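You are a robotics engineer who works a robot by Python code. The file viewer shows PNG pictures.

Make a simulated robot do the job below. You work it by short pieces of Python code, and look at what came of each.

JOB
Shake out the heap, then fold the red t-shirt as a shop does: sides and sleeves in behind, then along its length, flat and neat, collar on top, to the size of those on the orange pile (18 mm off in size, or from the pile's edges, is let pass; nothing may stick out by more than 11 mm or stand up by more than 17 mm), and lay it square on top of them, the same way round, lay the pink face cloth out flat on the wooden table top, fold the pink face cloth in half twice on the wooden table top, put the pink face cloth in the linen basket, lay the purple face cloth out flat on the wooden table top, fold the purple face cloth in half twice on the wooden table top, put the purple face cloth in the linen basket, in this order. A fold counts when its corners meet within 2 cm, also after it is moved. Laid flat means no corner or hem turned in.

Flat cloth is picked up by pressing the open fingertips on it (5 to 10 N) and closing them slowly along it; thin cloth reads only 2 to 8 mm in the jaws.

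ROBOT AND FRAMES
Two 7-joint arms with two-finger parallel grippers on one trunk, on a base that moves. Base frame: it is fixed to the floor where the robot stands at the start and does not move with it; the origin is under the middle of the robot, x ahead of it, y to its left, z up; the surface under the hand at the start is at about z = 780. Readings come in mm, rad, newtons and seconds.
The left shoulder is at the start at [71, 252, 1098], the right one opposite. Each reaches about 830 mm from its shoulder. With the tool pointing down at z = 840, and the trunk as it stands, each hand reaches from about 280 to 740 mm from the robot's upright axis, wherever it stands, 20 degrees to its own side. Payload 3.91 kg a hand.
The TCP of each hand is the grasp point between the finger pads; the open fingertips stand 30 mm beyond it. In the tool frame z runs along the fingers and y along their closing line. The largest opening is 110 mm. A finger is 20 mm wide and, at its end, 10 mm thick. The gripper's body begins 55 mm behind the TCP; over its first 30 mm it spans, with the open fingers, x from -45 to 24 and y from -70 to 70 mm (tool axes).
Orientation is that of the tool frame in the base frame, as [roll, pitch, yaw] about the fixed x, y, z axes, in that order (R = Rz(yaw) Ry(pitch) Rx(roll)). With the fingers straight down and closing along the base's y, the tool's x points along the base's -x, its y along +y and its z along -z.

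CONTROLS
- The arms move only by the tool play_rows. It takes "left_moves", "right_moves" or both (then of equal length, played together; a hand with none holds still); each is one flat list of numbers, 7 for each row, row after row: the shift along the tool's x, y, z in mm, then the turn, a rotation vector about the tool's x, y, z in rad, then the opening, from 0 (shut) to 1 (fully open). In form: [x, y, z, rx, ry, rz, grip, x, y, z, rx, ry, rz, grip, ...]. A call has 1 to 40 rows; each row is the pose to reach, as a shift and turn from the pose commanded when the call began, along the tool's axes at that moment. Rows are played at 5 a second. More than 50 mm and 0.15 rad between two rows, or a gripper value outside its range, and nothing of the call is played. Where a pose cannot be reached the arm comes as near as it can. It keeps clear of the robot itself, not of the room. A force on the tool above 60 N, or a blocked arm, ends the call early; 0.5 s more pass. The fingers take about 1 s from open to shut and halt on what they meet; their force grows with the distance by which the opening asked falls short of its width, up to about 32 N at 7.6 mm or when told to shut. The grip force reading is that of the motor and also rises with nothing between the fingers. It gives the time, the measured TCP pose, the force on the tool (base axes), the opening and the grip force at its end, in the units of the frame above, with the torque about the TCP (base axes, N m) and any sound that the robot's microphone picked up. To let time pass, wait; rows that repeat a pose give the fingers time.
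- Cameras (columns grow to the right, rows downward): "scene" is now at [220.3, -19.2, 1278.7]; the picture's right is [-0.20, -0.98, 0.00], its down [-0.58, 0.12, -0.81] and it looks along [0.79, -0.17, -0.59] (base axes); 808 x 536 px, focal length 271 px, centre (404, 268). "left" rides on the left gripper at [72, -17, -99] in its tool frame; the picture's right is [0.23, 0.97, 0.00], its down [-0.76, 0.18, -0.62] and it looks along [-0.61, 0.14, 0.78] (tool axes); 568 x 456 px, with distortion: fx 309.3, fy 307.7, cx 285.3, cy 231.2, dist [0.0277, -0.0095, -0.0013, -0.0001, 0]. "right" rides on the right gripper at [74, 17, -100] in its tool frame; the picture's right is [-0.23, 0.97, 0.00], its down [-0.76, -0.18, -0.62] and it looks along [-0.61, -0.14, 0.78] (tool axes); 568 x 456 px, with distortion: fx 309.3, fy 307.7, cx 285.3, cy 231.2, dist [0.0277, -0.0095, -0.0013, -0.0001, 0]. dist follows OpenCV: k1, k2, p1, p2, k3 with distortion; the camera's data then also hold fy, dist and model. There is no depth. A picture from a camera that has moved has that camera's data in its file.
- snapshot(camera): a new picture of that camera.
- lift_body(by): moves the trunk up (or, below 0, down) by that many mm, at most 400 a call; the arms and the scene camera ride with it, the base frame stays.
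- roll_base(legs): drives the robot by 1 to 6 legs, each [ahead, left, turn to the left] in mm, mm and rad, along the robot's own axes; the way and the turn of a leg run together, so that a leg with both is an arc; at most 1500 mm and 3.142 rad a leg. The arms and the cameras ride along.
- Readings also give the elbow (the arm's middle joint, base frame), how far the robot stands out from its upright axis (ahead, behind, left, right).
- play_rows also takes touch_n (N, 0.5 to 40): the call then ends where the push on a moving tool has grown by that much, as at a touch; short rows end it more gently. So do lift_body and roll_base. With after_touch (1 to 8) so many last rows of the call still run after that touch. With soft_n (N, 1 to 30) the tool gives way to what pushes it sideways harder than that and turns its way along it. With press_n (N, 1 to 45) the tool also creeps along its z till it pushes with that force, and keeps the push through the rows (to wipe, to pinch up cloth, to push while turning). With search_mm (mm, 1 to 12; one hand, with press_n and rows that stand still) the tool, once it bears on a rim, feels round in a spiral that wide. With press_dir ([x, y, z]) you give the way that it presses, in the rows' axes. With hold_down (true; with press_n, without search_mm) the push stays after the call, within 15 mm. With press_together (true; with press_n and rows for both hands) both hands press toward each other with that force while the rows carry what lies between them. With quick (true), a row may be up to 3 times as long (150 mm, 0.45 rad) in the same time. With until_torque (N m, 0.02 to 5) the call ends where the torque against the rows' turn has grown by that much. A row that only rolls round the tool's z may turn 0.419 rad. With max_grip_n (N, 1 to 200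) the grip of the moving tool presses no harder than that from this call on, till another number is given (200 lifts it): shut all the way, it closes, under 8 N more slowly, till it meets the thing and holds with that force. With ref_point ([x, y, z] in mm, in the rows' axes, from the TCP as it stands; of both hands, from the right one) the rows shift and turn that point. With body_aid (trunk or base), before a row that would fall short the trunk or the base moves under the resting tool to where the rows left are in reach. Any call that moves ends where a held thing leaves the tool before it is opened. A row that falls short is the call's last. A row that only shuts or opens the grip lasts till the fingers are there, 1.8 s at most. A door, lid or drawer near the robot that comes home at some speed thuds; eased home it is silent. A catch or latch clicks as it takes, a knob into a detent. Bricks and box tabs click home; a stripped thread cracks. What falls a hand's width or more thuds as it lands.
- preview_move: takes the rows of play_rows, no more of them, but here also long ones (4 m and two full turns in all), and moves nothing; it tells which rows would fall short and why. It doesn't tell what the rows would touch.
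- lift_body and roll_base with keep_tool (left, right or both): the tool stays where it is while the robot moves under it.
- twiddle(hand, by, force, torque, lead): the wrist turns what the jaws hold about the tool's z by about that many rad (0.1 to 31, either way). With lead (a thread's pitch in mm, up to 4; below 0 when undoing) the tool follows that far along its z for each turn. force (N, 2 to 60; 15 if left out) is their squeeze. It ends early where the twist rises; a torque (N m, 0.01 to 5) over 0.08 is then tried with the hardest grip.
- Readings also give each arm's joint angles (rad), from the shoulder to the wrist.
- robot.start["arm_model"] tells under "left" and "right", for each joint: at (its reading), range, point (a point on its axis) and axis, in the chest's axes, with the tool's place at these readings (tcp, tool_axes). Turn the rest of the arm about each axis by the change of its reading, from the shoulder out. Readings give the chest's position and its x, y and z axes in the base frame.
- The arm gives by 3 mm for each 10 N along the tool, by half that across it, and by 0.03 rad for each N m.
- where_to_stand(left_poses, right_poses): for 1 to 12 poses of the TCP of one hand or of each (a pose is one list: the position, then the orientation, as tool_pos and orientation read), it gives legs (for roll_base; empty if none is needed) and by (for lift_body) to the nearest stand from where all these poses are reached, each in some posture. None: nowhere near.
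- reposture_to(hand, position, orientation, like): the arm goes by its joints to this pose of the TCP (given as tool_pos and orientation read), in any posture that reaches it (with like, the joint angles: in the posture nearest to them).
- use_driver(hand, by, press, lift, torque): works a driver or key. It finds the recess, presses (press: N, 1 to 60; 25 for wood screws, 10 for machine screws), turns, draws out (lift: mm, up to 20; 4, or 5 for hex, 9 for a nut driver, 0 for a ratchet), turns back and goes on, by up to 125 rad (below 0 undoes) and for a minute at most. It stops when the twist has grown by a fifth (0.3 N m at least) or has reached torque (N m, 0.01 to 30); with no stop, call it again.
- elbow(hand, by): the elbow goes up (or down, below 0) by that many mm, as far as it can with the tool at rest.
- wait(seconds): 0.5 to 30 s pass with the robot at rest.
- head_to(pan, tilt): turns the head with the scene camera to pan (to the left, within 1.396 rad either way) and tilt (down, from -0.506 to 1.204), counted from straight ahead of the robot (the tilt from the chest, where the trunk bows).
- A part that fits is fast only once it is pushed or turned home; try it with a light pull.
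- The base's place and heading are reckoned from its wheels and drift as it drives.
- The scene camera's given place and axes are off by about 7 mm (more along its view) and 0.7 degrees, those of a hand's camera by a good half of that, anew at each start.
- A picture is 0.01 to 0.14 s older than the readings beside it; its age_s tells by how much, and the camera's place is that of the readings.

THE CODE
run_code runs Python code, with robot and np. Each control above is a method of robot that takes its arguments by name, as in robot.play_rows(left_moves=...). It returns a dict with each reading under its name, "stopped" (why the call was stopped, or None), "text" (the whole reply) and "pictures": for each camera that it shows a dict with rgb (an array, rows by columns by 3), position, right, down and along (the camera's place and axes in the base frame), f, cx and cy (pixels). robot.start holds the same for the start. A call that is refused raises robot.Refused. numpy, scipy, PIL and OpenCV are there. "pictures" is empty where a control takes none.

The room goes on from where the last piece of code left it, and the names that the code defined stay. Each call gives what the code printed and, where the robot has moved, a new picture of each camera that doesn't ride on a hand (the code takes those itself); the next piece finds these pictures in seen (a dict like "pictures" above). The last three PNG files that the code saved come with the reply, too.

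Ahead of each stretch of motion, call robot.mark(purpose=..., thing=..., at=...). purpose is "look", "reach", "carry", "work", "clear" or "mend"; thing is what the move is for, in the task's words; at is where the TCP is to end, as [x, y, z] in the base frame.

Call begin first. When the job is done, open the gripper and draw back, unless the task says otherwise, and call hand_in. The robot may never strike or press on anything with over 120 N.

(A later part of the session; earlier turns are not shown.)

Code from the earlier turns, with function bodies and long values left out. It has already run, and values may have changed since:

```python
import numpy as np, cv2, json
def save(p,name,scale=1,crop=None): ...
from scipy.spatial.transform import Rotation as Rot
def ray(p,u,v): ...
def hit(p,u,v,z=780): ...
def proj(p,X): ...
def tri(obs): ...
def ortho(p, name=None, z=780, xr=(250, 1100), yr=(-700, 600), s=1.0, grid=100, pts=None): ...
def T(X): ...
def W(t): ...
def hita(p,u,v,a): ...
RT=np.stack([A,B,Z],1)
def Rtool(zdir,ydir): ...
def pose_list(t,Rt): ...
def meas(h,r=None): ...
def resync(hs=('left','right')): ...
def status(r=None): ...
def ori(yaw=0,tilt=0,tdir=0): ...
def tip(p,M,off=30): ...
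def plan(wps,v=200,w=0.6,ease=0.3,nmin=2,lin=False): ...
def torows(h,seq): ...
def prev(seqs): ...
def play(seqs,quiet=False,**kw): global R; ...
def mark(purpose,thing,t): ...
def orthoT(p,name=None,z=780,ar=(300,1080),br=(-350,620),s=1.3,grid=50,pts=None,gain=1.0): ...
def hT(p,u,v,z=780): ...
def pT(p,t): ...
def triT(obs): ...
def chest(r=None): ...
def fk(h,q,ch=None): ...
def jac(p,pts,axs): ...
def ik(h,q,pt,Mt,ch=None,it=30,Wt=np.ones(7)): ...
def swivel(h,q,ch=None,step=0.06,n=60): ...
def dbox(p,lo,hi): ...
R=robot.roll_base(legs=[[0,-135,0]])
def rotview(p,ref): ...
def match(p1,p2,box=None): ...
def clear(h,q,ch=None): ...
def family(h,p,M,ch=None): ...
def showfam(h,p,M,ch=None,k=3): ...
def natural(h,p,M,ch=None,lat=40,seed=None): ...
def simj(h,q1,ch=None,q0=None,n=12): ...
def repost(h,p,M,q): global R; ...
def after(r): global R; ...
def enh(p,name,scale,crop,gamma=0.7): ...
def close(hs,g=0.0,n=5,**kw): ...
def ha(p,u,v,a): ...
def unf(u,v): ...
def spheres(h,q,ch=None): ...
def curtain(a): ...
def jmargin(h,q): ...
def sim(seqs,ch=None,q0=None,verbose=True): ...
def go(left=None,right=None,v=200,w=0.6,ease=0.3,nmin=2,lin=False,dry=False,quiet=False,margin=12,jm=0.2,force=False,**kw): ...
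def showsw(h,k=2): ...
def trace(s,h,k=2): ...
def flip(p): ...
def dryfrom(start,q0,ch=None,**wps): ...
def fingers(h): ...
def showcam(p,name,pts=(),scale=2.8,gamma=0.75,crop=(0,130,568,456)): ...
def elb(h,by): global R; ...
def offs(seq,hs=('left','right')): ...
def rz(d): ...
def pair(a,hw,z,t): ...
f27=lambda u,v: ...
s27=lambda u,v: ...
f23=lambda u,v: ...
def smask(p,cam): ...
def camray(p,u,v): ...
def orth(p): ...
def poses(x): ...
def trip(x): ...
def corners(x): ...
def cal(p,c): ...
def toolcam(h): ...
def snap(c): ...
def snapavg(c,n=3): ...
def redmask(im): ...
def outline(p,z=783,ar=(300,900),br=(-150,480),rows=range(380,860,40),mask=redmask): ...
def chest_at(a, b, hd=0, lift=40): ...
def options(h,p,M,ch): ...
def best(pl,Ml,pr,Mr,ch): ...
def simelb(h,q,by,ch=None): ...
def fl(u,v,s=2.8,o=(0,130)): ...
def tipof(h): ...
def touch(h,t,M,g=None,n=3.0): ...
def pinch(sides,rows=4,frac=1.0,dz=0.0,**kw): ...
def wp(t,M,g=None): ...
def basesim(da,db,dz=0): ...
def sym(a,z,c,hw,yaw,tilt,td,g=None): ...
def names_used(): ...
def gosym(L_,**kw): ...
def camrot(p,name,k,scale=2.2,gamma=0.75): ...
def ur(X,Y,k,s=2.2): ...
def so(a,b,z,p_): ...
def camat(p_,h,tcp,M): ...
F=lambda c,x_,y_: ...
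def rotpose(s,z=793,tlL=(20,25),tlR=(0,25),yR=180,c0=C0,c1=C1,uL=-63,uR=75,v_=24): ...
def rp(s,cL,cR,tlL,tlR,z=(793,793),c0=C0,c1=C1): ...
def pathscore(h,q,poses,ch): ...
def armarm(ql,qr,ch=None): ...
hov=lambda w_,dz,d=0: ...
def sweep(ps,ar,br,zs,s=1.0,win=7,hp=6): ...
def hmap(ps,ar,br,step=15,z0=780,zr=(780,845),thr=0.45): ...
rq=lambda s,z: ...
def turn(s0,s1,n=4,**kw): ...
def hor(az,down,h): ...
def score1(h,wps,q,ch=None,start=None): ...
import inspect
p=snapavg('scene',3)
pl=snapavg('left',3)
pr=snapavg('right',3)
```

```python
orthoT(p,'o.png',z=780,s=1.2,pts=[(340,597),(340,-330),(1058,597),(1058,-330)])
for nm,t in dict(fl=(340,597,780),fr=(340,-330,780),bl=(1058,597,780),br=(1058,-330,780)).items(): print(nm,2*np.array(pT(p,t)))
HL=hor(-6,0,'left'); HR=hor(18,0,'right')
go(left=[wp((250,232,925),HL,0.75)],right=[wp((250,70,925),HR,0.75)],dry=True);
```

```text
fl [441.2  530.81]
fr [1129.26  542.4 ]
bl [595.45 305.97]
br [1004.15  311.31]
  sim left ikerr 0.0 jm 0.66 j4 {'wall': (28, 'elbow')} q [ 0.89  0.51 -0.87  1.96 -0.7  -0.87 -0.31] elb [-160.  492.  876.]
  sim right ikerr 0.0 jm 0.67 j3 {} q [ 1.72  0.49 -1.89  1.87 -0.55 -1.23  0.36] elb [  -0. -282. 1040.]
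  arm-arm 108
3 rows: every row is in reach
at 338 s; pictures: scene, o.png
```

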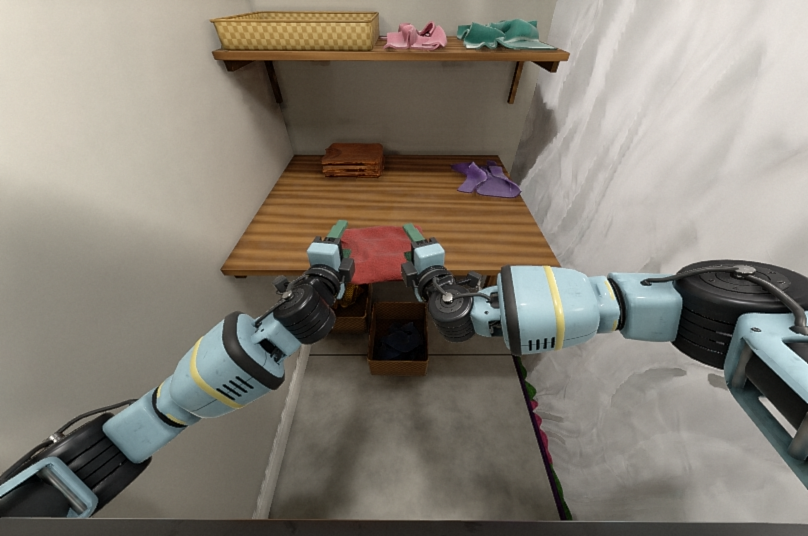

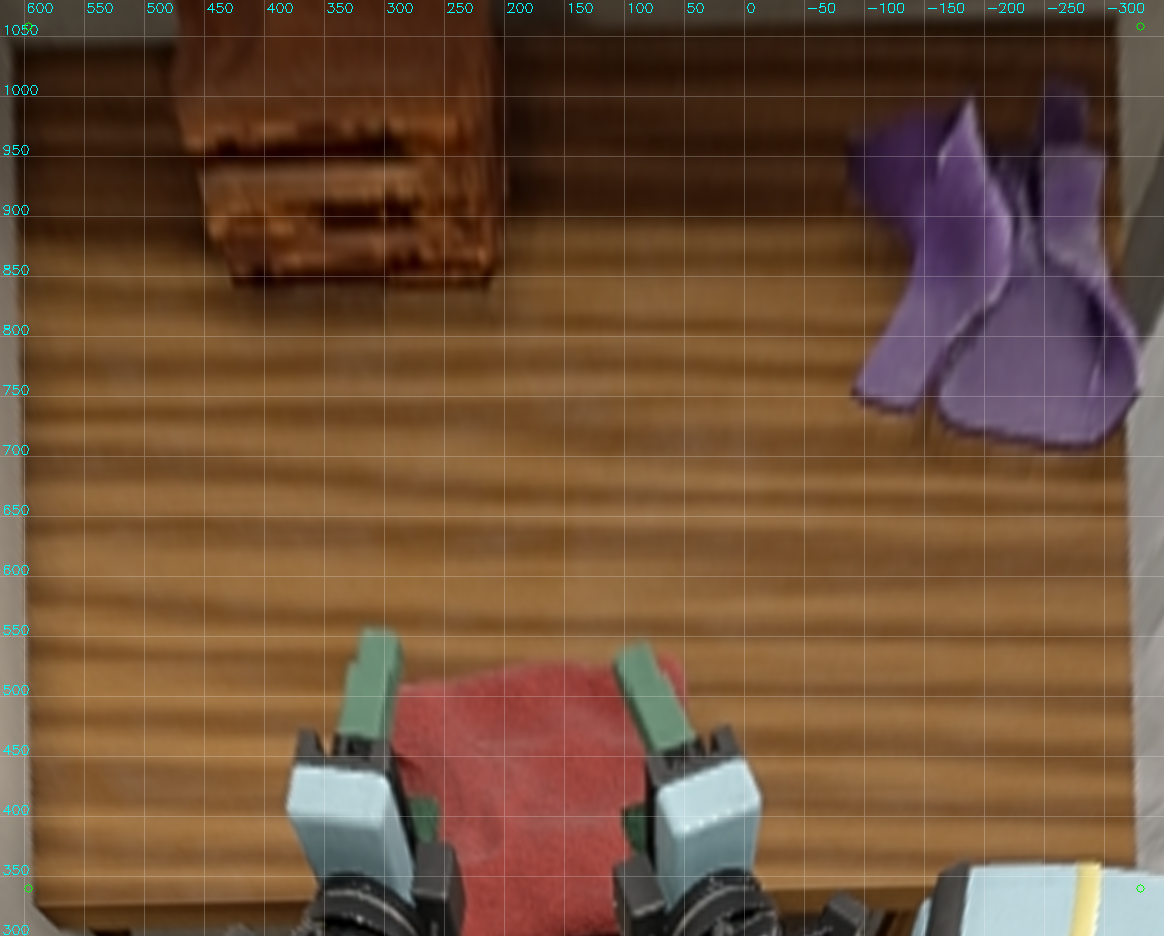

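```python
mark('reach','red t-shirt',(222,160,790))
elb('left',-22); resync()
HL=hor(-6,0,'left'); HR=hor(18,0,'right')
go(left=[wp((250,232,925),HL,0.75)],right=[wp((250,70,925),HR,0.75)],v=120)
after(robot.lift_body(by=-135))
p=snapavg('scene',3); save(p,'s.png',2)
pl=snapavg('left',3); pr=snapavg('right',3); camrot(pl,'l.png',1); camrot(pr,'r.png',-1)
```

```text
elbow left [-141.  458.  870.] [ 0.92  0.39 -0.74  1.88 -0.45 -0.86 -0.59] None
  sim left ikerr 0.1 jm 0.66 j4 {'wall': (58, 'elbow')} q [ 0.77  0.4  -0.71  1.96 -0.68 -0.77 -0.48] elb [-185.  463.  851.]
  sim right ikerr 0.1 jm 0.67 j3 {} q [ 1.72  0.49 -1.89  1.87 -0.55 -1.23  0.37] elb [  -0. -282. 1040.]
  arm-arm 106
left joints allow a turn about the tool's z of: [3.84, -2.094]|right joints allow a turn about the tool's z of: [4.538, -3.84]|stops so far: 5
t 340.6 stopped None
  left [219.5 234.7 925.4] z [ 0.99 -0.1  -0.  ] y [0. 0. 1.] w 82.2 gf 0.1 F [ 0.4 -2.2 -0.8] elb [-184.  462.  851.] q [ 0.77  0.4  -0.71  1.96 -0.67 -0.78 -0.48]
  right [221.1  61.  925.2] z [0.95 0.31 0.  ] y [ 0.  0. -1.] w 83.0 gf 0.0 F [ 0.2  0.3 -0.7] elb [  -1. -283. 1037.] q [ 1.71  0.49 -1.88  1.87 -0.56 -1.22  0.36]
t 342.8 stopped None
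  left [219.5 235.1 791.2] z [ 0.99 -0.1  -0.  ] y [-0. -0.  1.] w 82.2 gf 0.0 F [ 0.4 -2.4 -1.3] elb [-210.  421.  692.] q [ 0.75  0.26 -0.53  2.03 -0.65 -0.67 -0.72]
  right [221.7  60.3 791.6] z [ 0.95  0.31 -0.  ] y [-0. -0. -1.] w 83.0 gf 0.0 F [-0.   0.1 -0.7] elb [-106. -265.  741.] q [ 1.1   0.42 -1.02  1.94 -0.69 -0.84 -0.33]
base [-357.12   94.81] 0.016 [620.0, 320.0, 390.0, 440.0] chest [-289.86   96.01 1022.3 ] [ 0.82  0.01 -0.58] [-270.0, 244.0]
at 343 s; pictures: scene, s.png, l.png, r.png
```

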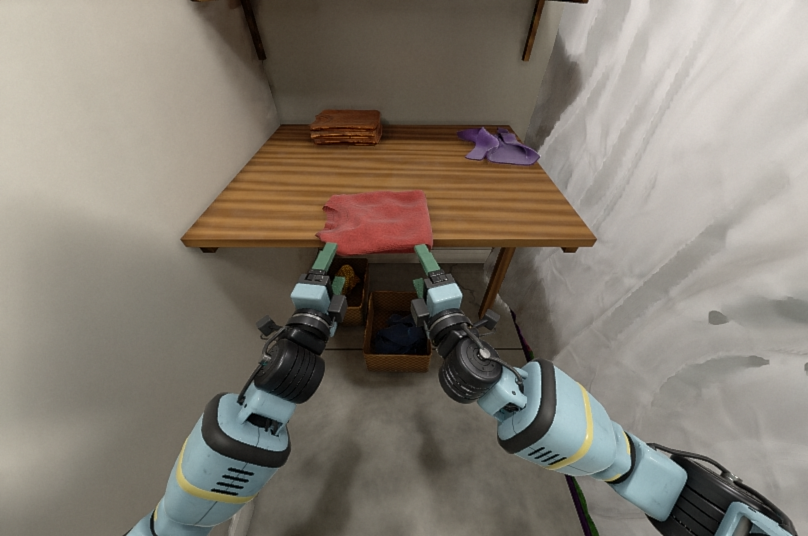

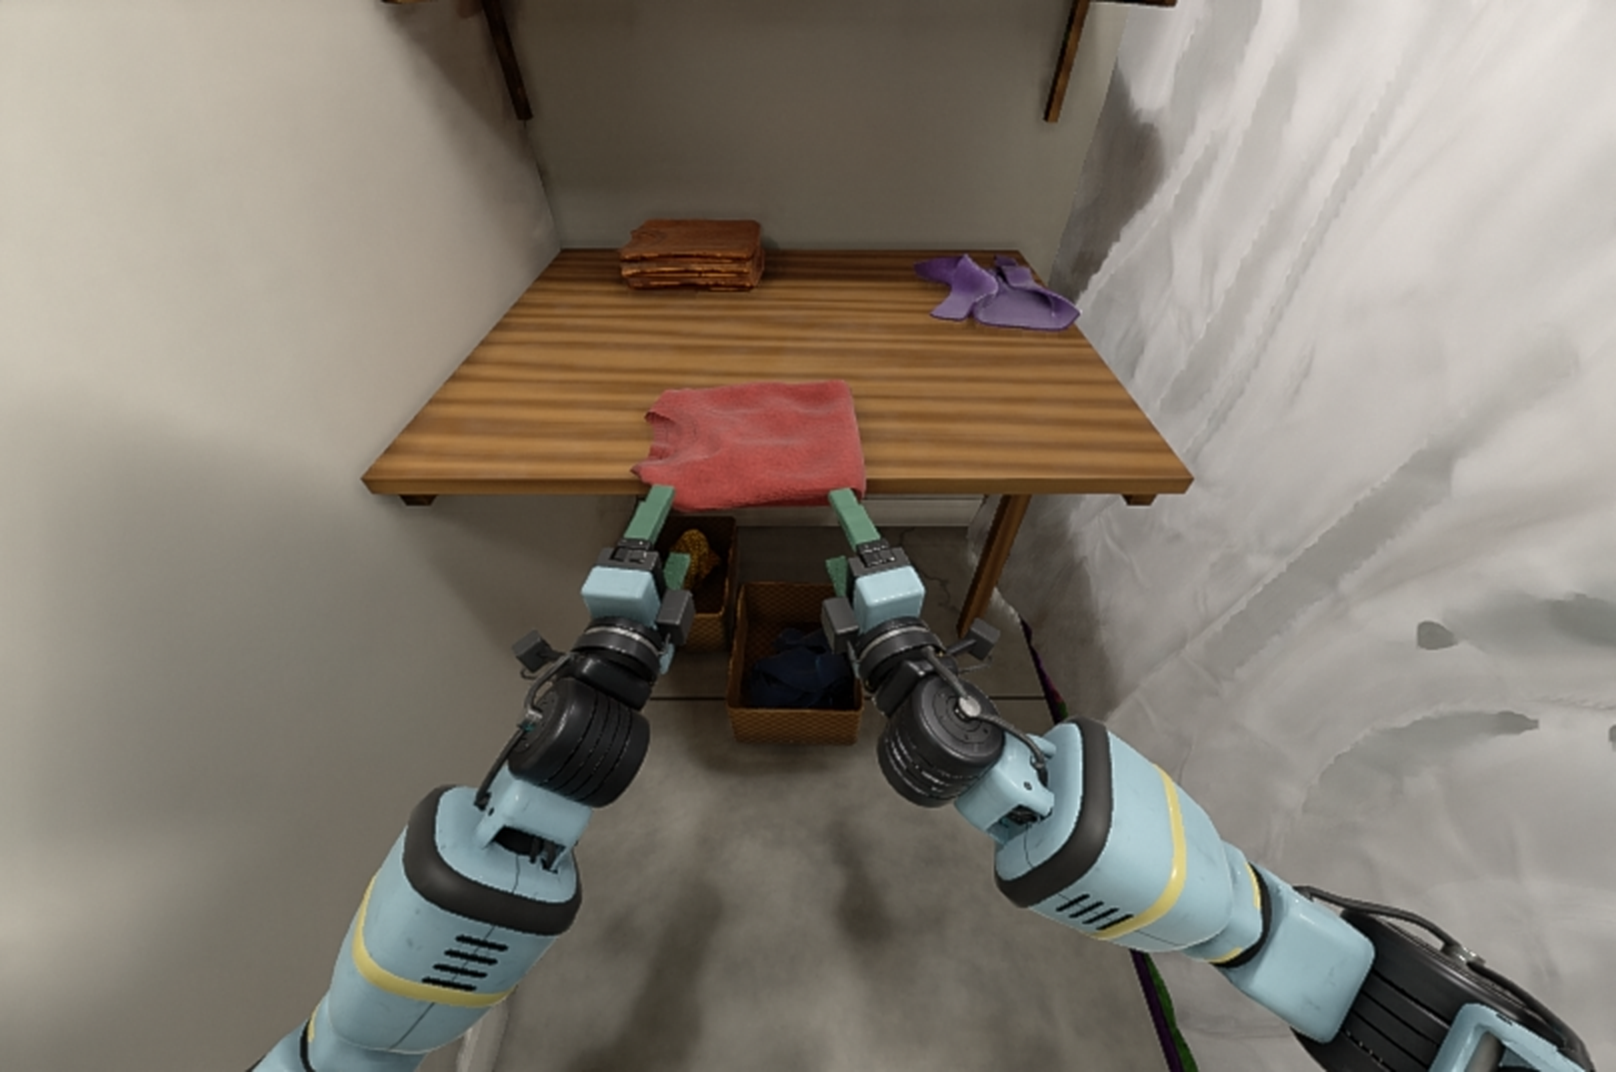

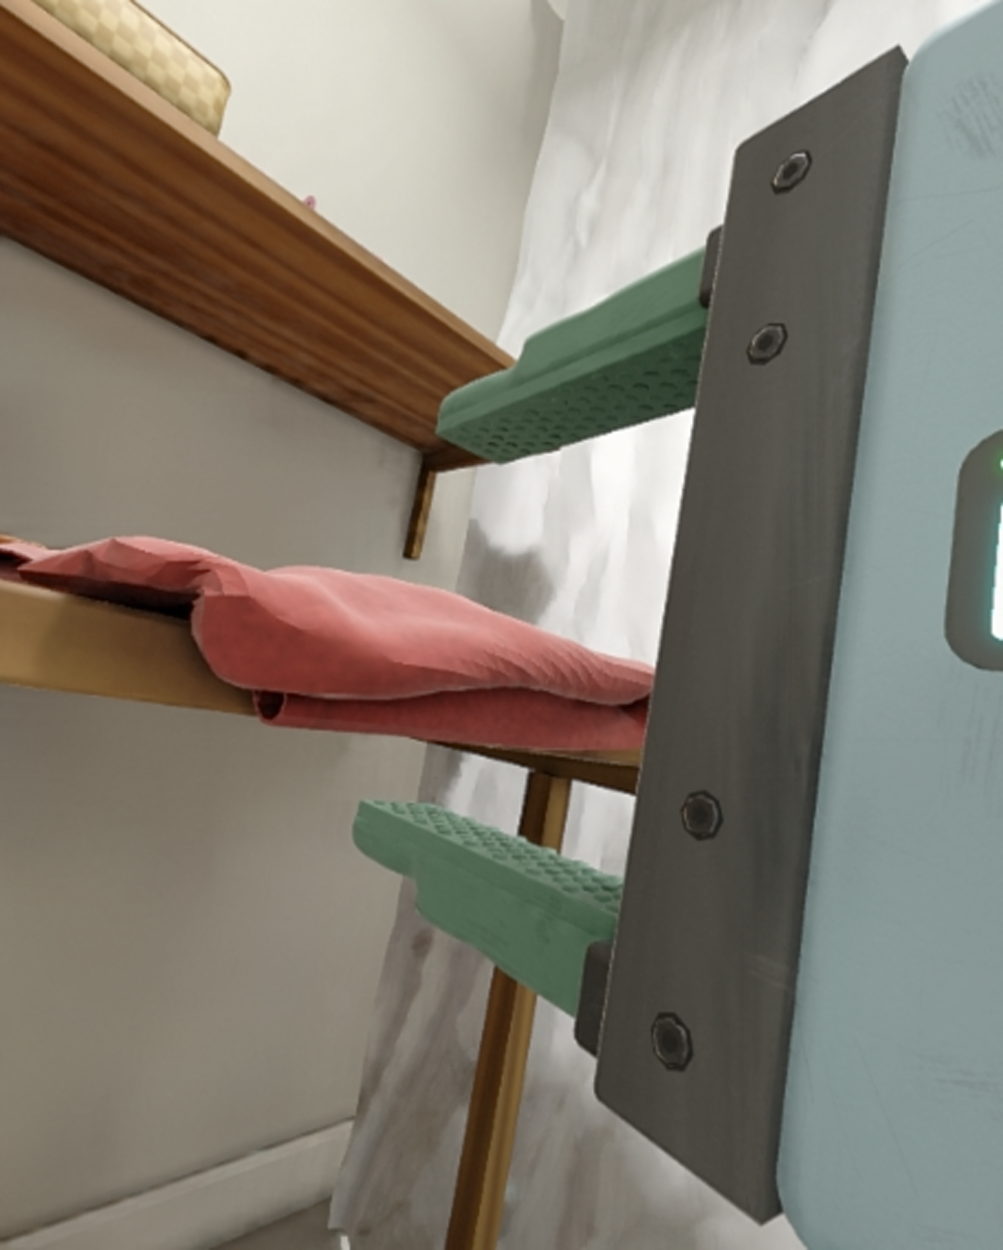

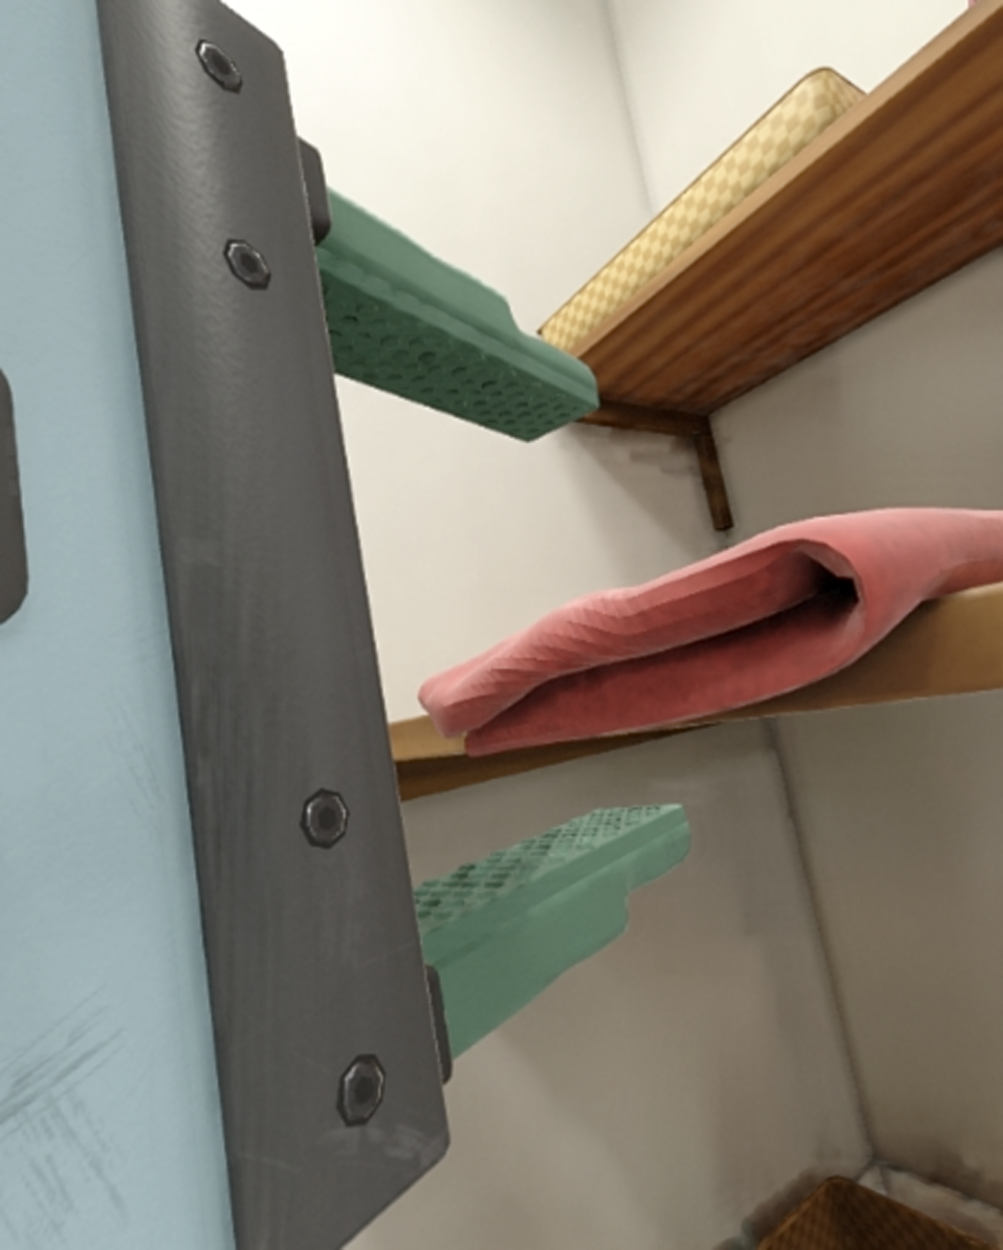

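```python
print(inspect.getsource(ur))
def L_(x,y): return (pl,)+tuple(ur(x,y,1))
def R_(x,y): return (pr,)+tuple(ur(x,y,-1))
def S_(x,y): return (p,x/2-0.25,y/2-0.25)
print('hem corner',triT([L_(270,722),R_(468,754)]))
print('top half low pt',triT([L_(300,697),R_(445,736)]))
print('shoulder corner',triT([L_(200,597),R_(420,695)]))
def hit(o,ax,val):
    q=o[0]; X0=T(q['position']); X1=hT(q,o[1],o[2],X0[2]-100) ; d=np.array(list(X1[:2])+[X0[2]-100])-X0
    return X0,d
# table edge: top and bottom lines in both hand cams
def rayT(o):
    q,u,v=o; X0=T(q['position']); Xa=np.array(hT(q,u,v,X0[2]-100)); 
    if len(Xa)==2: Xa=np.r_[Xa,X0[2]-100]
    d=Xa-X0; 
    if d@(RT.T@np.array(q['along']))<0: d=-d
    return X0,d/np.linalg.norm(d)
def onpl(o,ax,val):
    X0,d=rayT(o); return (X0+d*(val-X0[ax])/d[ax]).round(1)
for nm,o in dict(Ltop=L_(5,582),Lbot=L_(5,684),Lbot2=L_(240,714),Rtop=R_(998,588),Rbot=R_(998,691),Rbot2=R_(790,714),Rtop2=R_(400,720),Rbot3=R_(400,761)).items(): print(nm,[onpl(o,0,a_) for a_ in (325,332,340)])
for nm,o in dict(foldend=R_(858,600),foldtop=R_(805,540),foldbot=R_(850,660),lowmid=R_(720,712)).items(): print(nm,[onpl(o,0,a_) for a_ in (285,295,305)])
orthoT(p,'o.png',z=780,s=1.2,ar=(220,1080),pts=[(340,597),(340,-330),(1058,597),(1058,-330)])
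orthoT(p,'o2.png',z=800,s=3,ar=(240,540),br=(0,340),grid=20);
```

```text
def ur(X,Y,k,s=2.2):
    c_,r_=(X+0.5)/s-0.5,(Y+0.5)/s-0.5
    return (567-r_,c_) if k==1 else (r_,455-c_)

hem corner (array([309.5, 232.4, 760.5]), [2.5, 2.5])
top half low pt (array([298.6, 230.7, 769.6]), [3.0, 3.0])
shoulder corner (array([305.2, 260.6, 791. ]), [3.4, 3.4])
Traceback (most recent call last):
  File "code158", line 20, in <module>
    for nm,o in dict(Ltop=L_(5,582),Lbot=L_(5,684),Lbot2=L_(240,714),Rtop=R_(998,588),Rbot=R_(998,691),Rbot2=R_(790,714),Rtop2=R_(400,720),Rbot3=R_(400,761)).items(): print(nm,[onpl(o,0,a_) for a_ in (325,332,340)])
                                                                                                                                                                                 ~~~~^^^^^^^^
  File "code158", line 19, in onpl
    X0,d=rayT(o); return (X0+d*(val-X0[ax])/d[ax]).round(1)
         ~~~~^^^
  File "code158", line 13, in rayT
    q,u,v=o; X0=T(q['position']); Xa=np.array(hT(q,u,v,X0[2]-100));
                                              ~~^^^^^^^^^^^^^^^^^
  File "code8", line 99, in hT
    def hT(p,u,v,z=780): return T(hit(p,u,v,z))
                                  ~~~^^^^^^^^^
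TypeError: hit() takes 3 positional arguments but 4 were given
at 343 s; pictures: none, as the robot has not moved
```

```python
import linecache
def hit(p,u,v,z=780):
    d=ray(p,u,v); o=np.array(p['position'])
    return o+d*(z-o[2])/d[2]
def rayT(o):
    q,u,v=o; d=RT.T@ray(q,u,v); return T(q['position']),d/np.linalg.norm(d)
for nm,o in dict(Ltop=L_(5,582),Lbot=L_(5,684),Lbot2=L_(240,714),Rtop=R_(998,588),Rbot=R_(998,691),Rbot2=R_(790,714),Rtop2=R_(400,720),Rbot3=R_(400,761)).items(): print(nm,[onpl(o,0,a_) for a_ in (325,332,340)])
for nm,o in dict(foldend=R_(858,600),foldtop=R_(805,540),foldbot=R_(850,660),lowmid=R_(720,712)).items(): print(nm,[onpl(o,0,a_) for a_ in (285,295,305)])
orthoT(p,'o.png',z=780,s=1.2,ar=(220,1080),pts=[(340,597),(340,-330),(1058,597),(1058,-330)])
orthoT(p,'o2.png',z=800,s=3,ar=(240,540),br=(0,340),grid=20);
```

```text
Ltop [array([325. , 298.2, 781.8]), array([332. , 297.3, 782.1]), array([340. , 296.3, 782.5])]
Lbot [array([325. , 292.6, 757.9]), array([332. , 291.6, 757.4]), array([340. , 290.3, 756.9])]
Lbot2 [array([325. , 234.6, 758.1]), array([332. , 231.6, 757.6]), array([340. , 228.1, 757. ])]
Rtop [array([325. ,  23.6, 782.5]), array([332. ,  26.1, 782.9]), array([340. ,  29. , 783.3])]
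Rbot [array([325.,  29., 761.]), array([332. ,  31.7, 760.5]), array([340. ,  34.9, 759.9])]
Rbot2 [array([325. ,  79. , 761.6]), array([332. ,  83.8, 761.1]), array([340. ,  89.2, 760.6])]
Rtop2 [array([325. , 330.8, 786.6]), array([332. , 345.8, 787.2]), array([340. , 363. , 787.8])]
Rbot3 [array([325. , 339.8, 763.1]), array([332. , 355.1, 762.7]), array([340. , 372.7, 762.3])]
foldend [array([285. ,  31.7, 784. ]), array([295. ,  37. , 784.9]), array([305. ,  42.3, 785.7])]
foldtop [array([285. ,  39. , 798.6]), array([295. ,  44.8, 800.5]), array([305. ,  50.7, 802.5])]
foldbot [array([285. ,  36.2, 773. ]), array([295. ,  41.8, 773.1]), array([305. ,  47.4, 773.1])]
lowmid [array([285. ,  69.5, 766.6]), array([295. ,  77.7, 766.2]), array([305. ,  85.9, 765.7])]
at 343 s; pictures: o.png, o2.png
```

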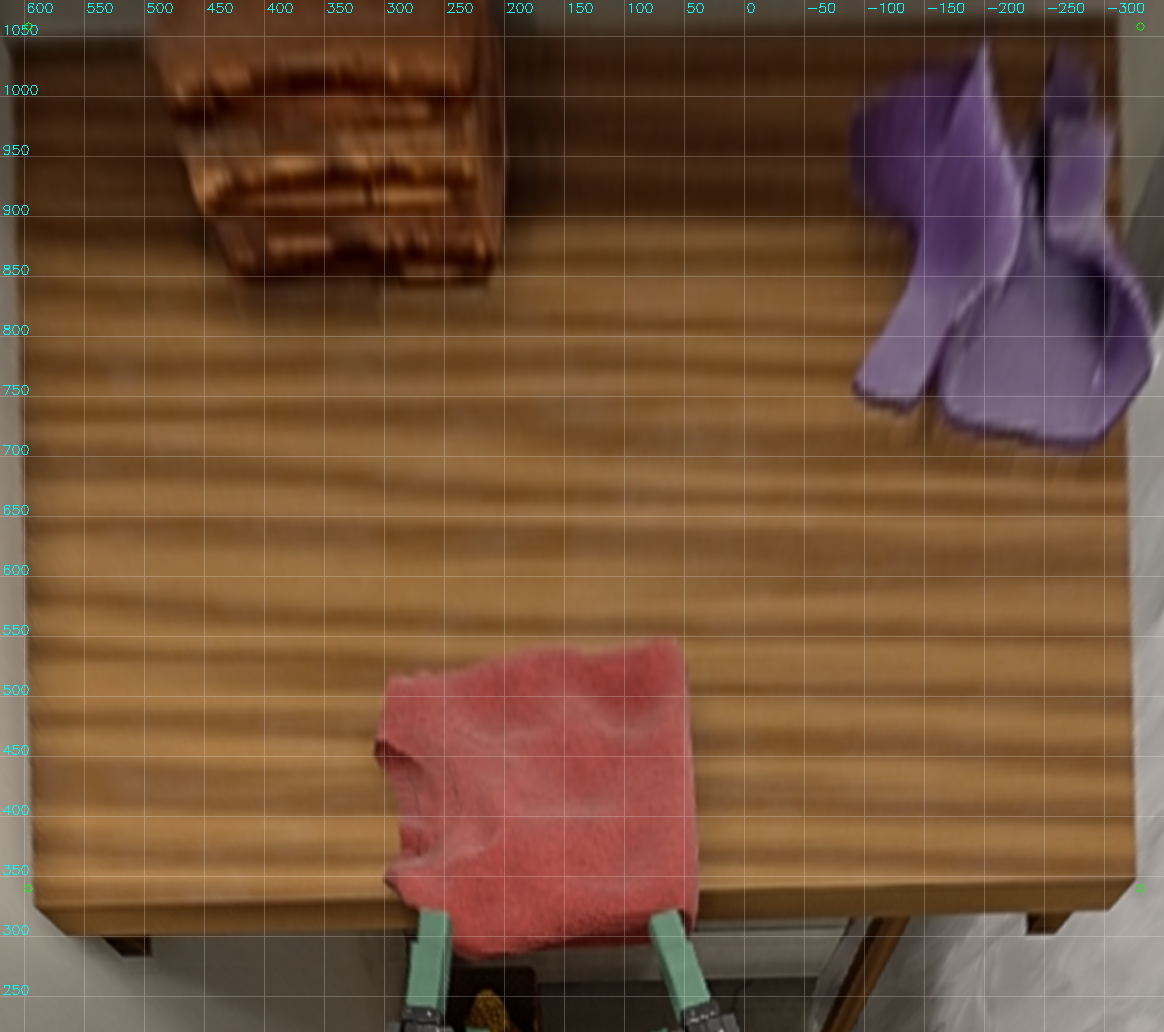

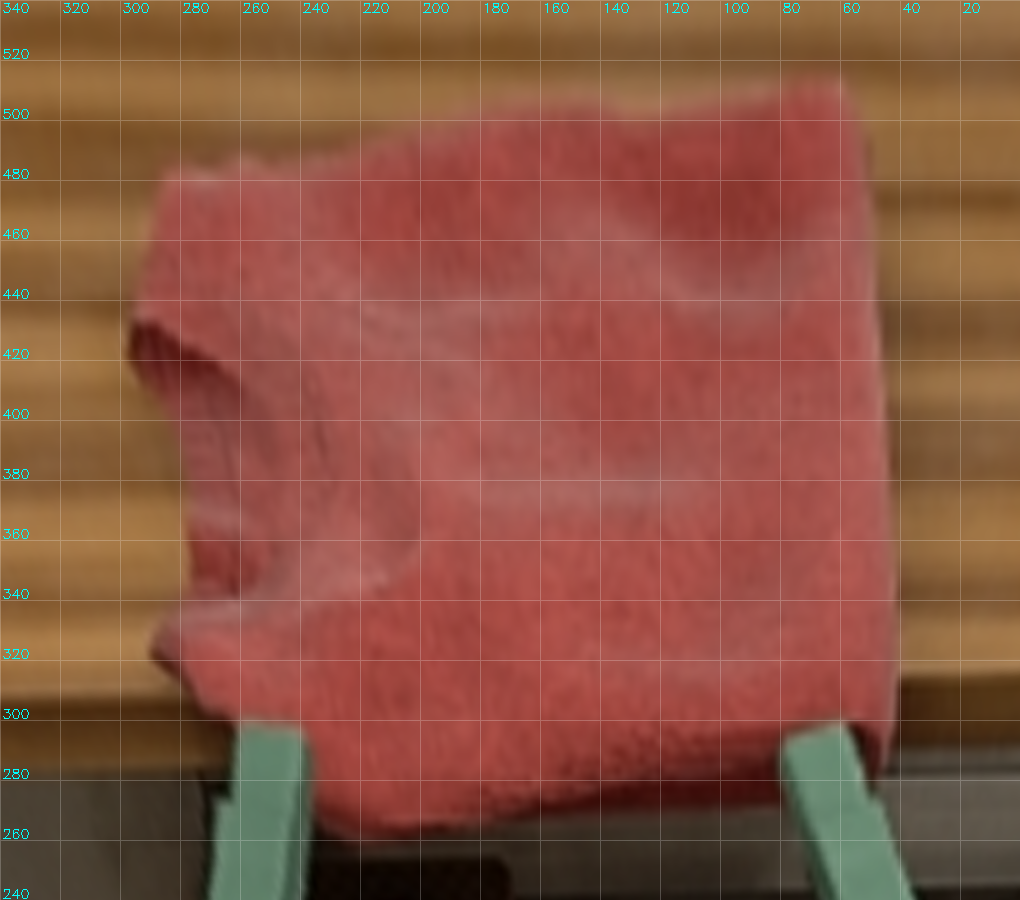

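```python
print('hamper front bottom',[hT(p,x/2,743/2,0).round() for x in (735,856)], 'left hamper',hT(p,700/2,648/2,0).round())
def chest_at(a,b,hd=0,lift=40):
    L=[-95,0,40,140]; dx=np.interp(lift,L,[67.3,54,44.7,-6]); z=np.interp(lift,L,[1022.3,1107.6,1149.5,1253.5]); pt=np.interp(lift,L,[0.617,0.5226,0.466,0.173])
    Rh=rz(hd); return np.array([a,b,0])+Rh@np.array([dx,0,z]), Rh@Rot.from_euler('y',pt).as_matrix()
import itertools,time
t0=time.time()
def shoulders(ch): return [fk(h,np.array(R[h+'_joint angles']),ch)[2][1] for h in ('left','right')]
print(shoulders(chest()))
res=[]
for b_,hd,lf in itertools.product((140,180,220),(0,5,10,15),(-95,-50,0,40)):
    ch=chest_at(60,b_,hd,lf); sl,sr=shoulders(ch); o=[]
    for sh,bb,az in ((sl,360,-6),(sr,236,18)):
        d=hor(az,-10,'left')[:,2]; wb=bb-220*d[1]; wz=1010-220*d[2]
        o.append(sh[0]+np.sqrt(660**2-(wb-sh[1])**2-(wz-sh[2])**2)+220*d[0])
    res.append((round(min(o)),round(o[0]),round(o[1]),b_,hd,lf,round(sl[1])))
for r__ in sorted(res,reverse=True)[:48]: print(r__)
```

```text
hamper front bottom [array([369., 257.,   0.]), array([375.,  -7.,  -0.])] left hamper [607. 371.   0.]
[array([-277.68,  348.24, 1010.79]), array([-269.33, -155.69, 1010.79])]
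(989, 989, 1001, 220, 5, -95, 478)
(988, 993, 988, 180, 5, -95, 438)
(979, 979, 991, 220, 5, -50, 478)
(978, 984, 978, 180, 5, -50, 438)
(977, 1012, 977, 220, 0, -95, 472)
(973, 973, 996, 140, 10, -95, 403)
(971, 995, 971, 140, 5, -95, 398)
(970, 970, 1012, 180, 10, -95, 443)
(967, 1002, 967, 220, 0, -50, 472)
(966, 966, 977, 220, 5, 0, 477)
(965, 965, 1025, 220, 10, -95, 483)
(963, 1016, 963, 180, 0, -95, 432)
(963, 970, 963, 180, 5, 0, 437)
(963, 963, 986, 140, 10, -50, 402)
(961, 986, 961, 140, 5, -50, 398)
(961, 961, 1002, 180, 10, -50, 442)
(956, 956, 1015, 220, 10, -50, 482)
(953, 1007, 953, 180, 0, -50, 432)
(953, 989, 953, 220, 0, 0, 472)
(950, 950, 971, 140, 10, 0, 401)
(949, 949, 1021, 140, 15, -95, 405)
(947, 947, 1036, 180, 15, -95, 445)
(947, 947, 988, 180, 10, 0, 441)
(947, 947, 958, 220, 5, 40, 476)
(946, 1018, 946, 140, 0, -95, 392)
(946, 972, 946, 140, 5, 0, 397)
(944, 952, 944, 180, 5, 40, 436)
(942, 942, 1048, 220, 15, -95, 485)
(942, 942, 1001, 220, 10, 0, 481)
(940, 940, 1011, 140, 15, -50, 404)
(939, 993, 939, 180, 0, 0, 432)
(938, 938, 1026, 180, 15, -50, 444)
(936, 1008, 936, 140, 0, -50, 392)
(934, 970, 934, 220, 0, 40, 472)
(933, 933, 1038, 220, 15, -50, 484)
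(931, 931, 951, 140, 10, 40, 399)
(929, 929, 968, 180, 10, 40, 439)
(927, 927, 996, 140, 15, 0, 402)
(926, 954, 926, 140, 5, 40, 396)
(924, 924, 1012, 180, 15, 0, 442)
(924, 924, 982, 220, 10, 40, 479)
(921, 995, 921, 140, 0, 0, 392)
(919, 974, 919, 180, 0, 40, 432)
(919, 919, 1024, 220, 15, 0, 482)
(909, 909, 976, 140, 15, 40, 400)
(906, 906, 992, 180, 15, 40, 440)
(901, 976, 901, 140, 0, 40, 392)
(901, 901, 1005, 220, 15, 40, 480)
at 343 s; pictures: none, as the robot has not moved
```

```python
mark('reach','red t-shirt',(300,150,795))
HL=hor(-6,0,'left'); HR=hor(16,0,'right')
go(left=[wp((285,216,789),HL,0.75),wp((319,212,789),HL,0.73),wp((324,212,796),HL,0.47)],
   right=[wp((285,77,789),HR,0.75),wp((320,86,789),HR,0.73),wp((325,88,796),HR,0.47)],v=70,margin=-30)
pl=snapavg('left',3); pr=snapavg('right',3); camrot(pl,'l.png',1); camrot(pr,'r.png',-1)
p=snapavg('scene',3); save(p,'s.png',5,crop=(280,170,480,320))
```

```text
sim left ikerr 0.2 jm 0.57 j2 {} q [ 0.95  0.17 -0.54  1.76 -0.62 -0.61 -0.71] elb [-145.  392.  707.]
  sim right ikerr 0.2 jm 0.68 j4 {} q [ 1.24  0.29 -0.99  1.66 -0.67 -0.76 -0.3 ] elb [ -63. -223.  757.]
  arm-arm 86
left joints allow a turn about the tool's z of: [3.84, -1.571]|right joints allow a turn about the tool's z of: [2.443, -4.014]|stops so far: 5
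t 344.8 stopped None
  left [294.7 214.5 795.5] z [ 0.99 -0.11 -0.  ] y [0. 0. 1.] w 52.0 gf 0.5 F [ 0.7 -2.5 -1.4] elb [-145.  392.  707.] q [ 0.95  0.17 -0.54  1.76 -0.61 -0.61 -0.71]
  right [296.1  80.2 795.4] z [0.96 0.27 0.  ] y [ 0.  0. -1.] w 51.5 gf 0.0 F [-0.   0.3 -1. ] elb [ -65. -220.  754.] q [ 1.23  0.28 -0.98  1.66 -0.68 -0.76 -0.3 ]
at 345 s; pictures: scene, l.png, r.png, s.png
```

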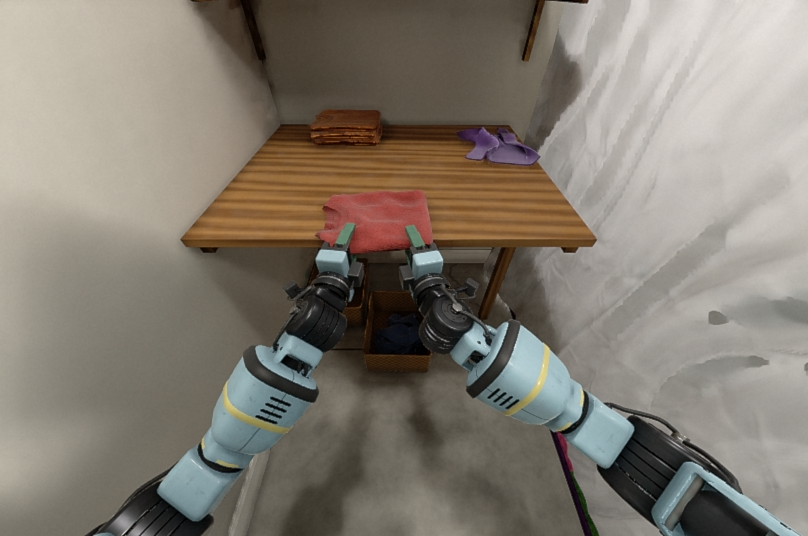

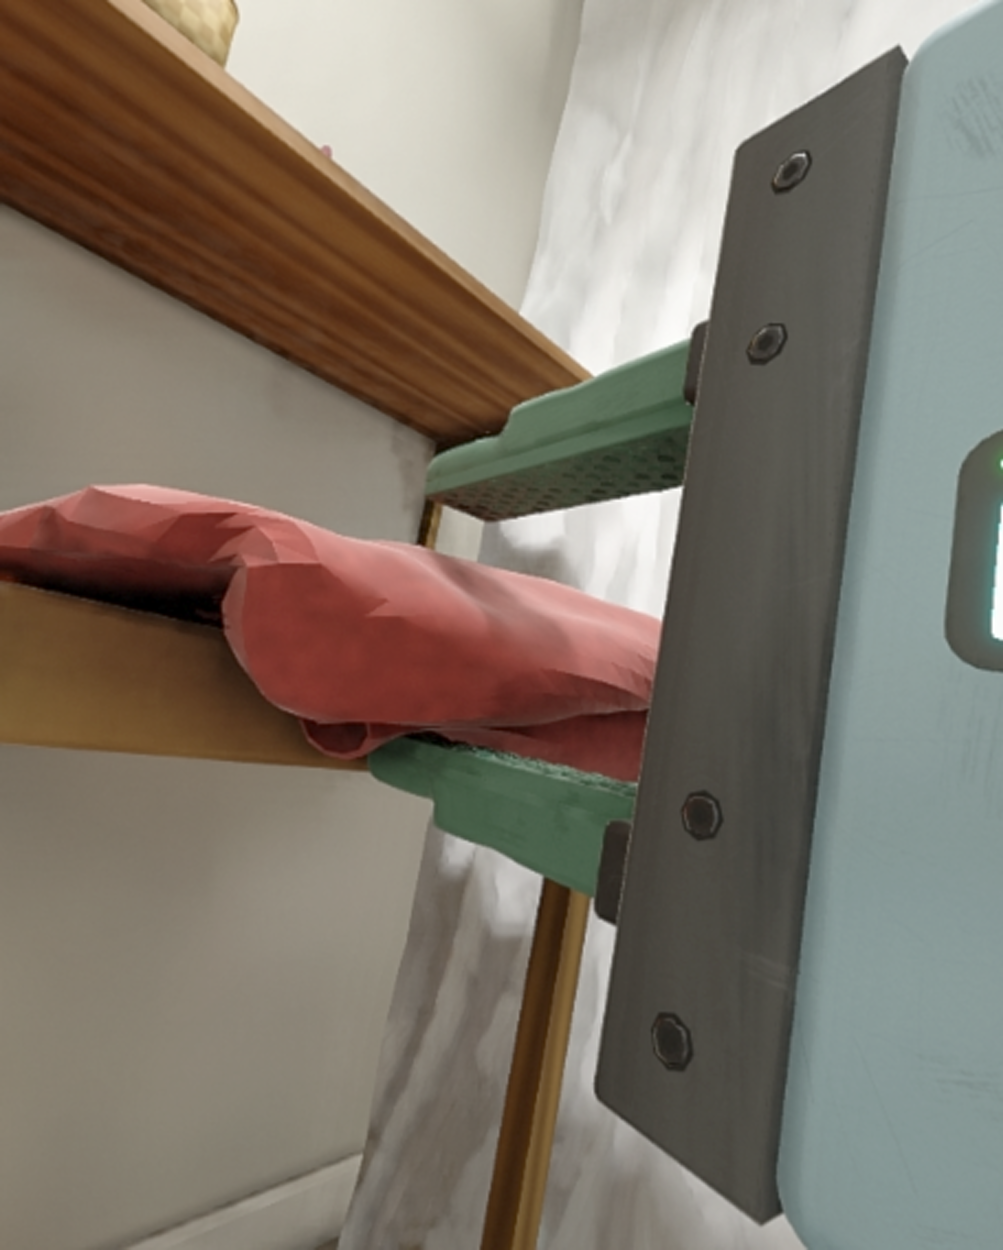

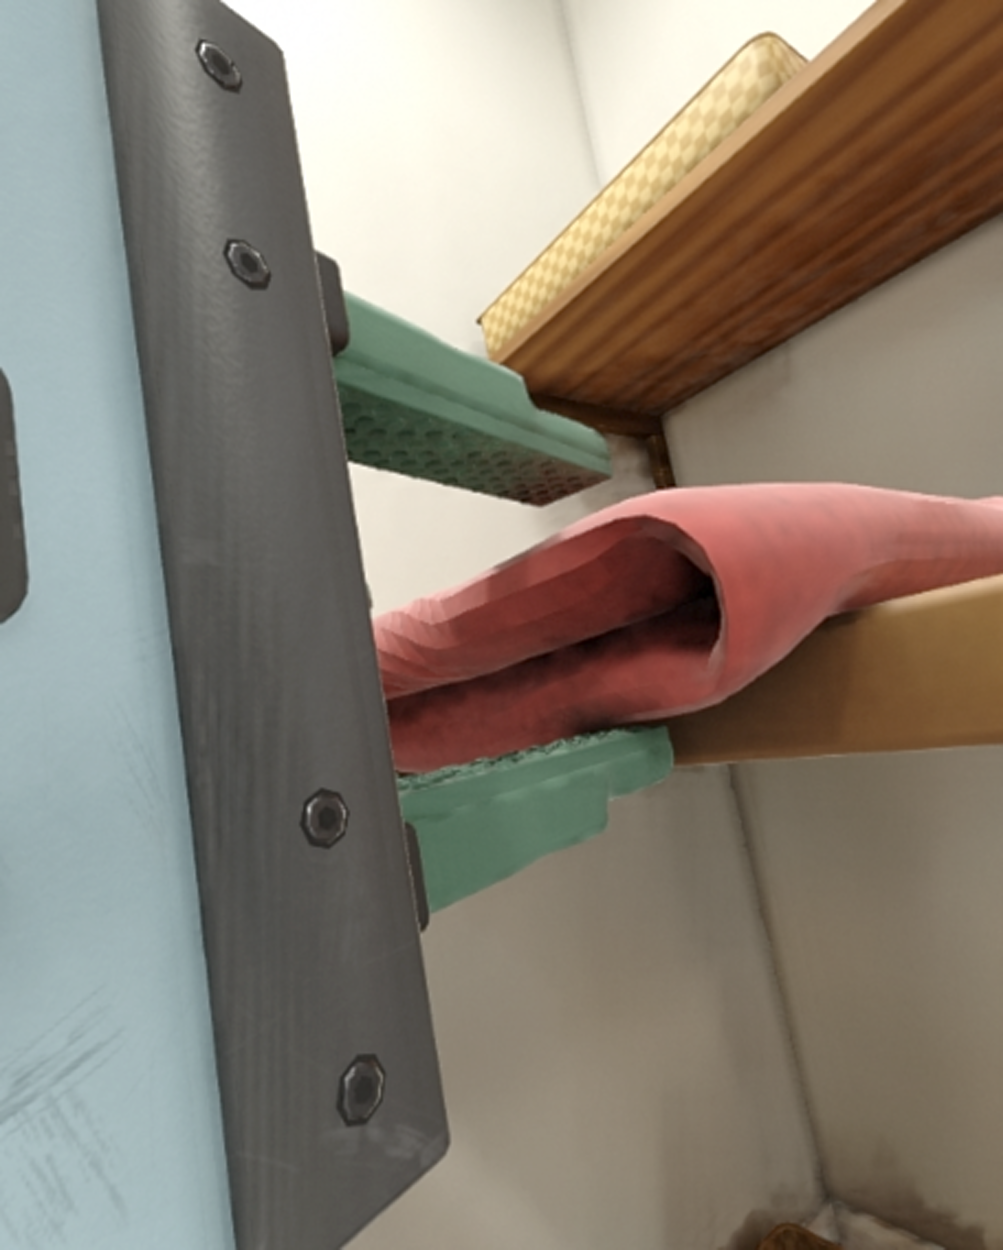

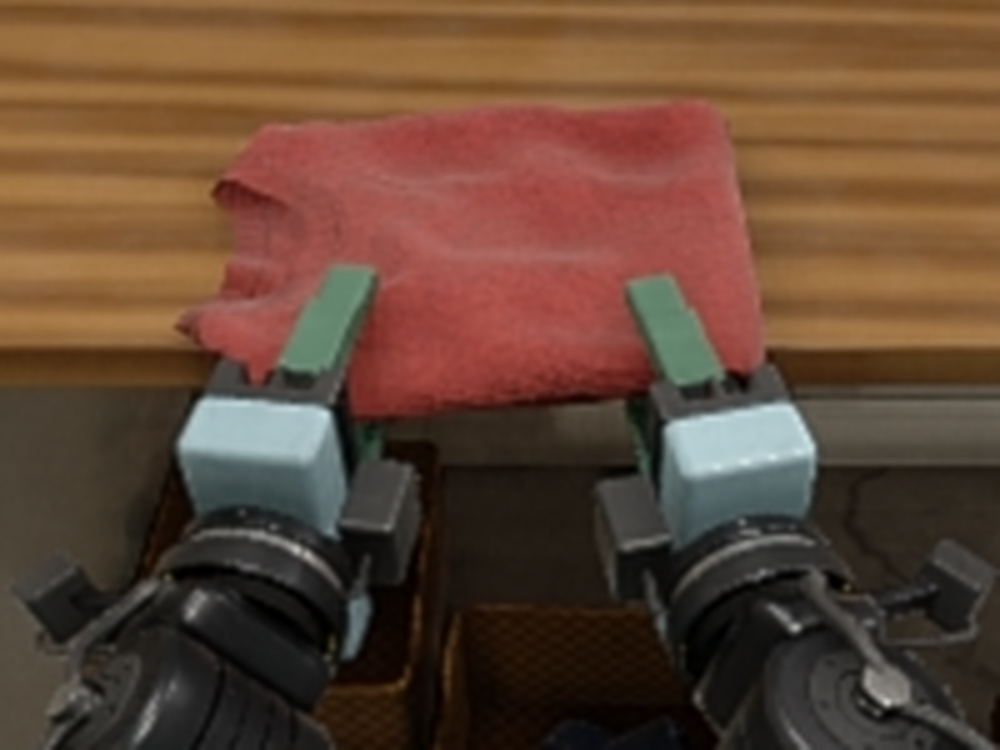

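```python
for nm,o in dict(Ltop=L_(5,580),Lbot=L_(5,744),Lbot2=L_(350,769),Rtop=R_(998,579),Rbot=R_(998,744),Rbot2=R_(690,764)).items(): print(nm,[onpl(o,0,a_) for a_ in (325,332,340)])
print(T(pl['position']),T(pr['position']))
print('hem corner',[onpl(L_(340,757),0,a_) for a_ in (300,310,320)])
print('lower finger tip corner',onpl(L_(372,757),2,769.5), onpl(R_(668,727),2,769.5))
for nm,t in dict(L=tipof('left')+[1,10,-26],).items(): print(pT(pl,t),ur(372,757,1))
for nm,t in dict(R=tipof('right')+[2.7,-9.6,-26],).items(): print(pT(pr,t),ur(668,727,-1))
```

```text
Ltop [array([325. , 286.9, 782.3]), array([332. , 286. , 782.7]), array([340. , 284.9, 783.1])]
Lbot [array([325. , 281.2, 758.2]), array([332. , 280. , 757.2]), array([340. , 278.6, 756.1])]
Lbot2 [array([325. , 220.2, 758.7]), array([332. , 215.6, 757.8]), array([340. , 210.4, 756.7])]
Rtop [array([325. ,  16.3, 783.2]), array([332. ,  18.5, 783.7]), array([340. ,  21. , 784.2])]
Rbot [array([325. ,  21.3, 763. ]), array([332. ,  23.8, 762.1]), array([340. ,  26.7, 761.1])]
Rbot2 [array([325. ,  70.1, 763.3]), array([332. ,  76. , 762.4]), array([340. ,  82.7, 761.4])]
[197.12 303.96 775.81] [222.97 -15.32 776.11]
hem corner [array([300. , 239. , 763.9]), array([310. , 232.7, 762.8]), array([320. , 226.4, 761.6])]
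lower finger tip corner [254.4 264.2 769.5] [343.6  89.5 769.5]
[241.97 160.65] (223.1818181818182, 168.8181818181818)
[331.67 156.2 ] (330.18181818181813, 151.63636363636368)
at 345 s; pictures: none, as the robot has not moved
```

```python
mark('reach','red t-shirt',(305,150,798))
go(left=[wp((325,212,798),HL,0.36),wp((337,211,798),HL,0.36)],right=[wp((326,88,798),HR,0.36),wp((338,91,798),HR,0.36)],v=20,ease=0.01,touch_n=3,margin=-30)
print(tipof('left'),tipof('right'))
pl=snapavg('left',3); pr=snapavg('right',3); camrot(pl,'l.png',1); camrot(pr,'r.png',-1)
```

```text
sim left ikerr 0.0 jm 0.56 j2 {} q [ 0.98  0.16 -0.54  1.72 -0.61 -0.6  -0.71] elb [-135.  388.  711.]
  sim right ikerr 0.0 jm 0.66 j2 {} q [ 1.26  0.26 -0.97  1.61 -0.66 -0.73 -0.3 ] elb [ -57. -215.  759.]
  arm-arm 82
left joints allow a turn about the tool's z of: [3.84, -1.571]|right joints allow a turn about the tool's z of: [2.443, -4.014]|stops so far: 5|stopped in row 4 (left hand): the force on the tool changed by as much as was asked; the commanded pose now lies on the row's line, as far along as the tool got
t 346.2 stopped stopped in row 4 (left hand): the force on the tool changed by as much as was asked; the commanded pose now lies on the row's line, as far along as the tool got
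  left [299.4 214.5 796.6] z [ 0.99 -0.11 -0.  ] y [0. 0. 1.] w 40.0 gf 0.4 F [-0.9 -2.5 -1.5] elb [-141.  392.  709.] q [ 0.96  0.17 -0.54  1.74 -0.61 -0.6  -0.71]
  right [301.8  80.2 796.3] z [0.96 0.27 0.  ] y [ 0.  0. -1.] w 39.5 gf 0.0 F [ 0.2  0.3 -0.7] elb [ -60. -220.  759.] q [ 1.25  0.28 -0.99  1.64 -0.67 -0.76 -0.29]
[329.22 211.36 796.6 ] [330.64  88.48 796.3 ]
at 347 s; pictures: scene, l.png, r.png
```

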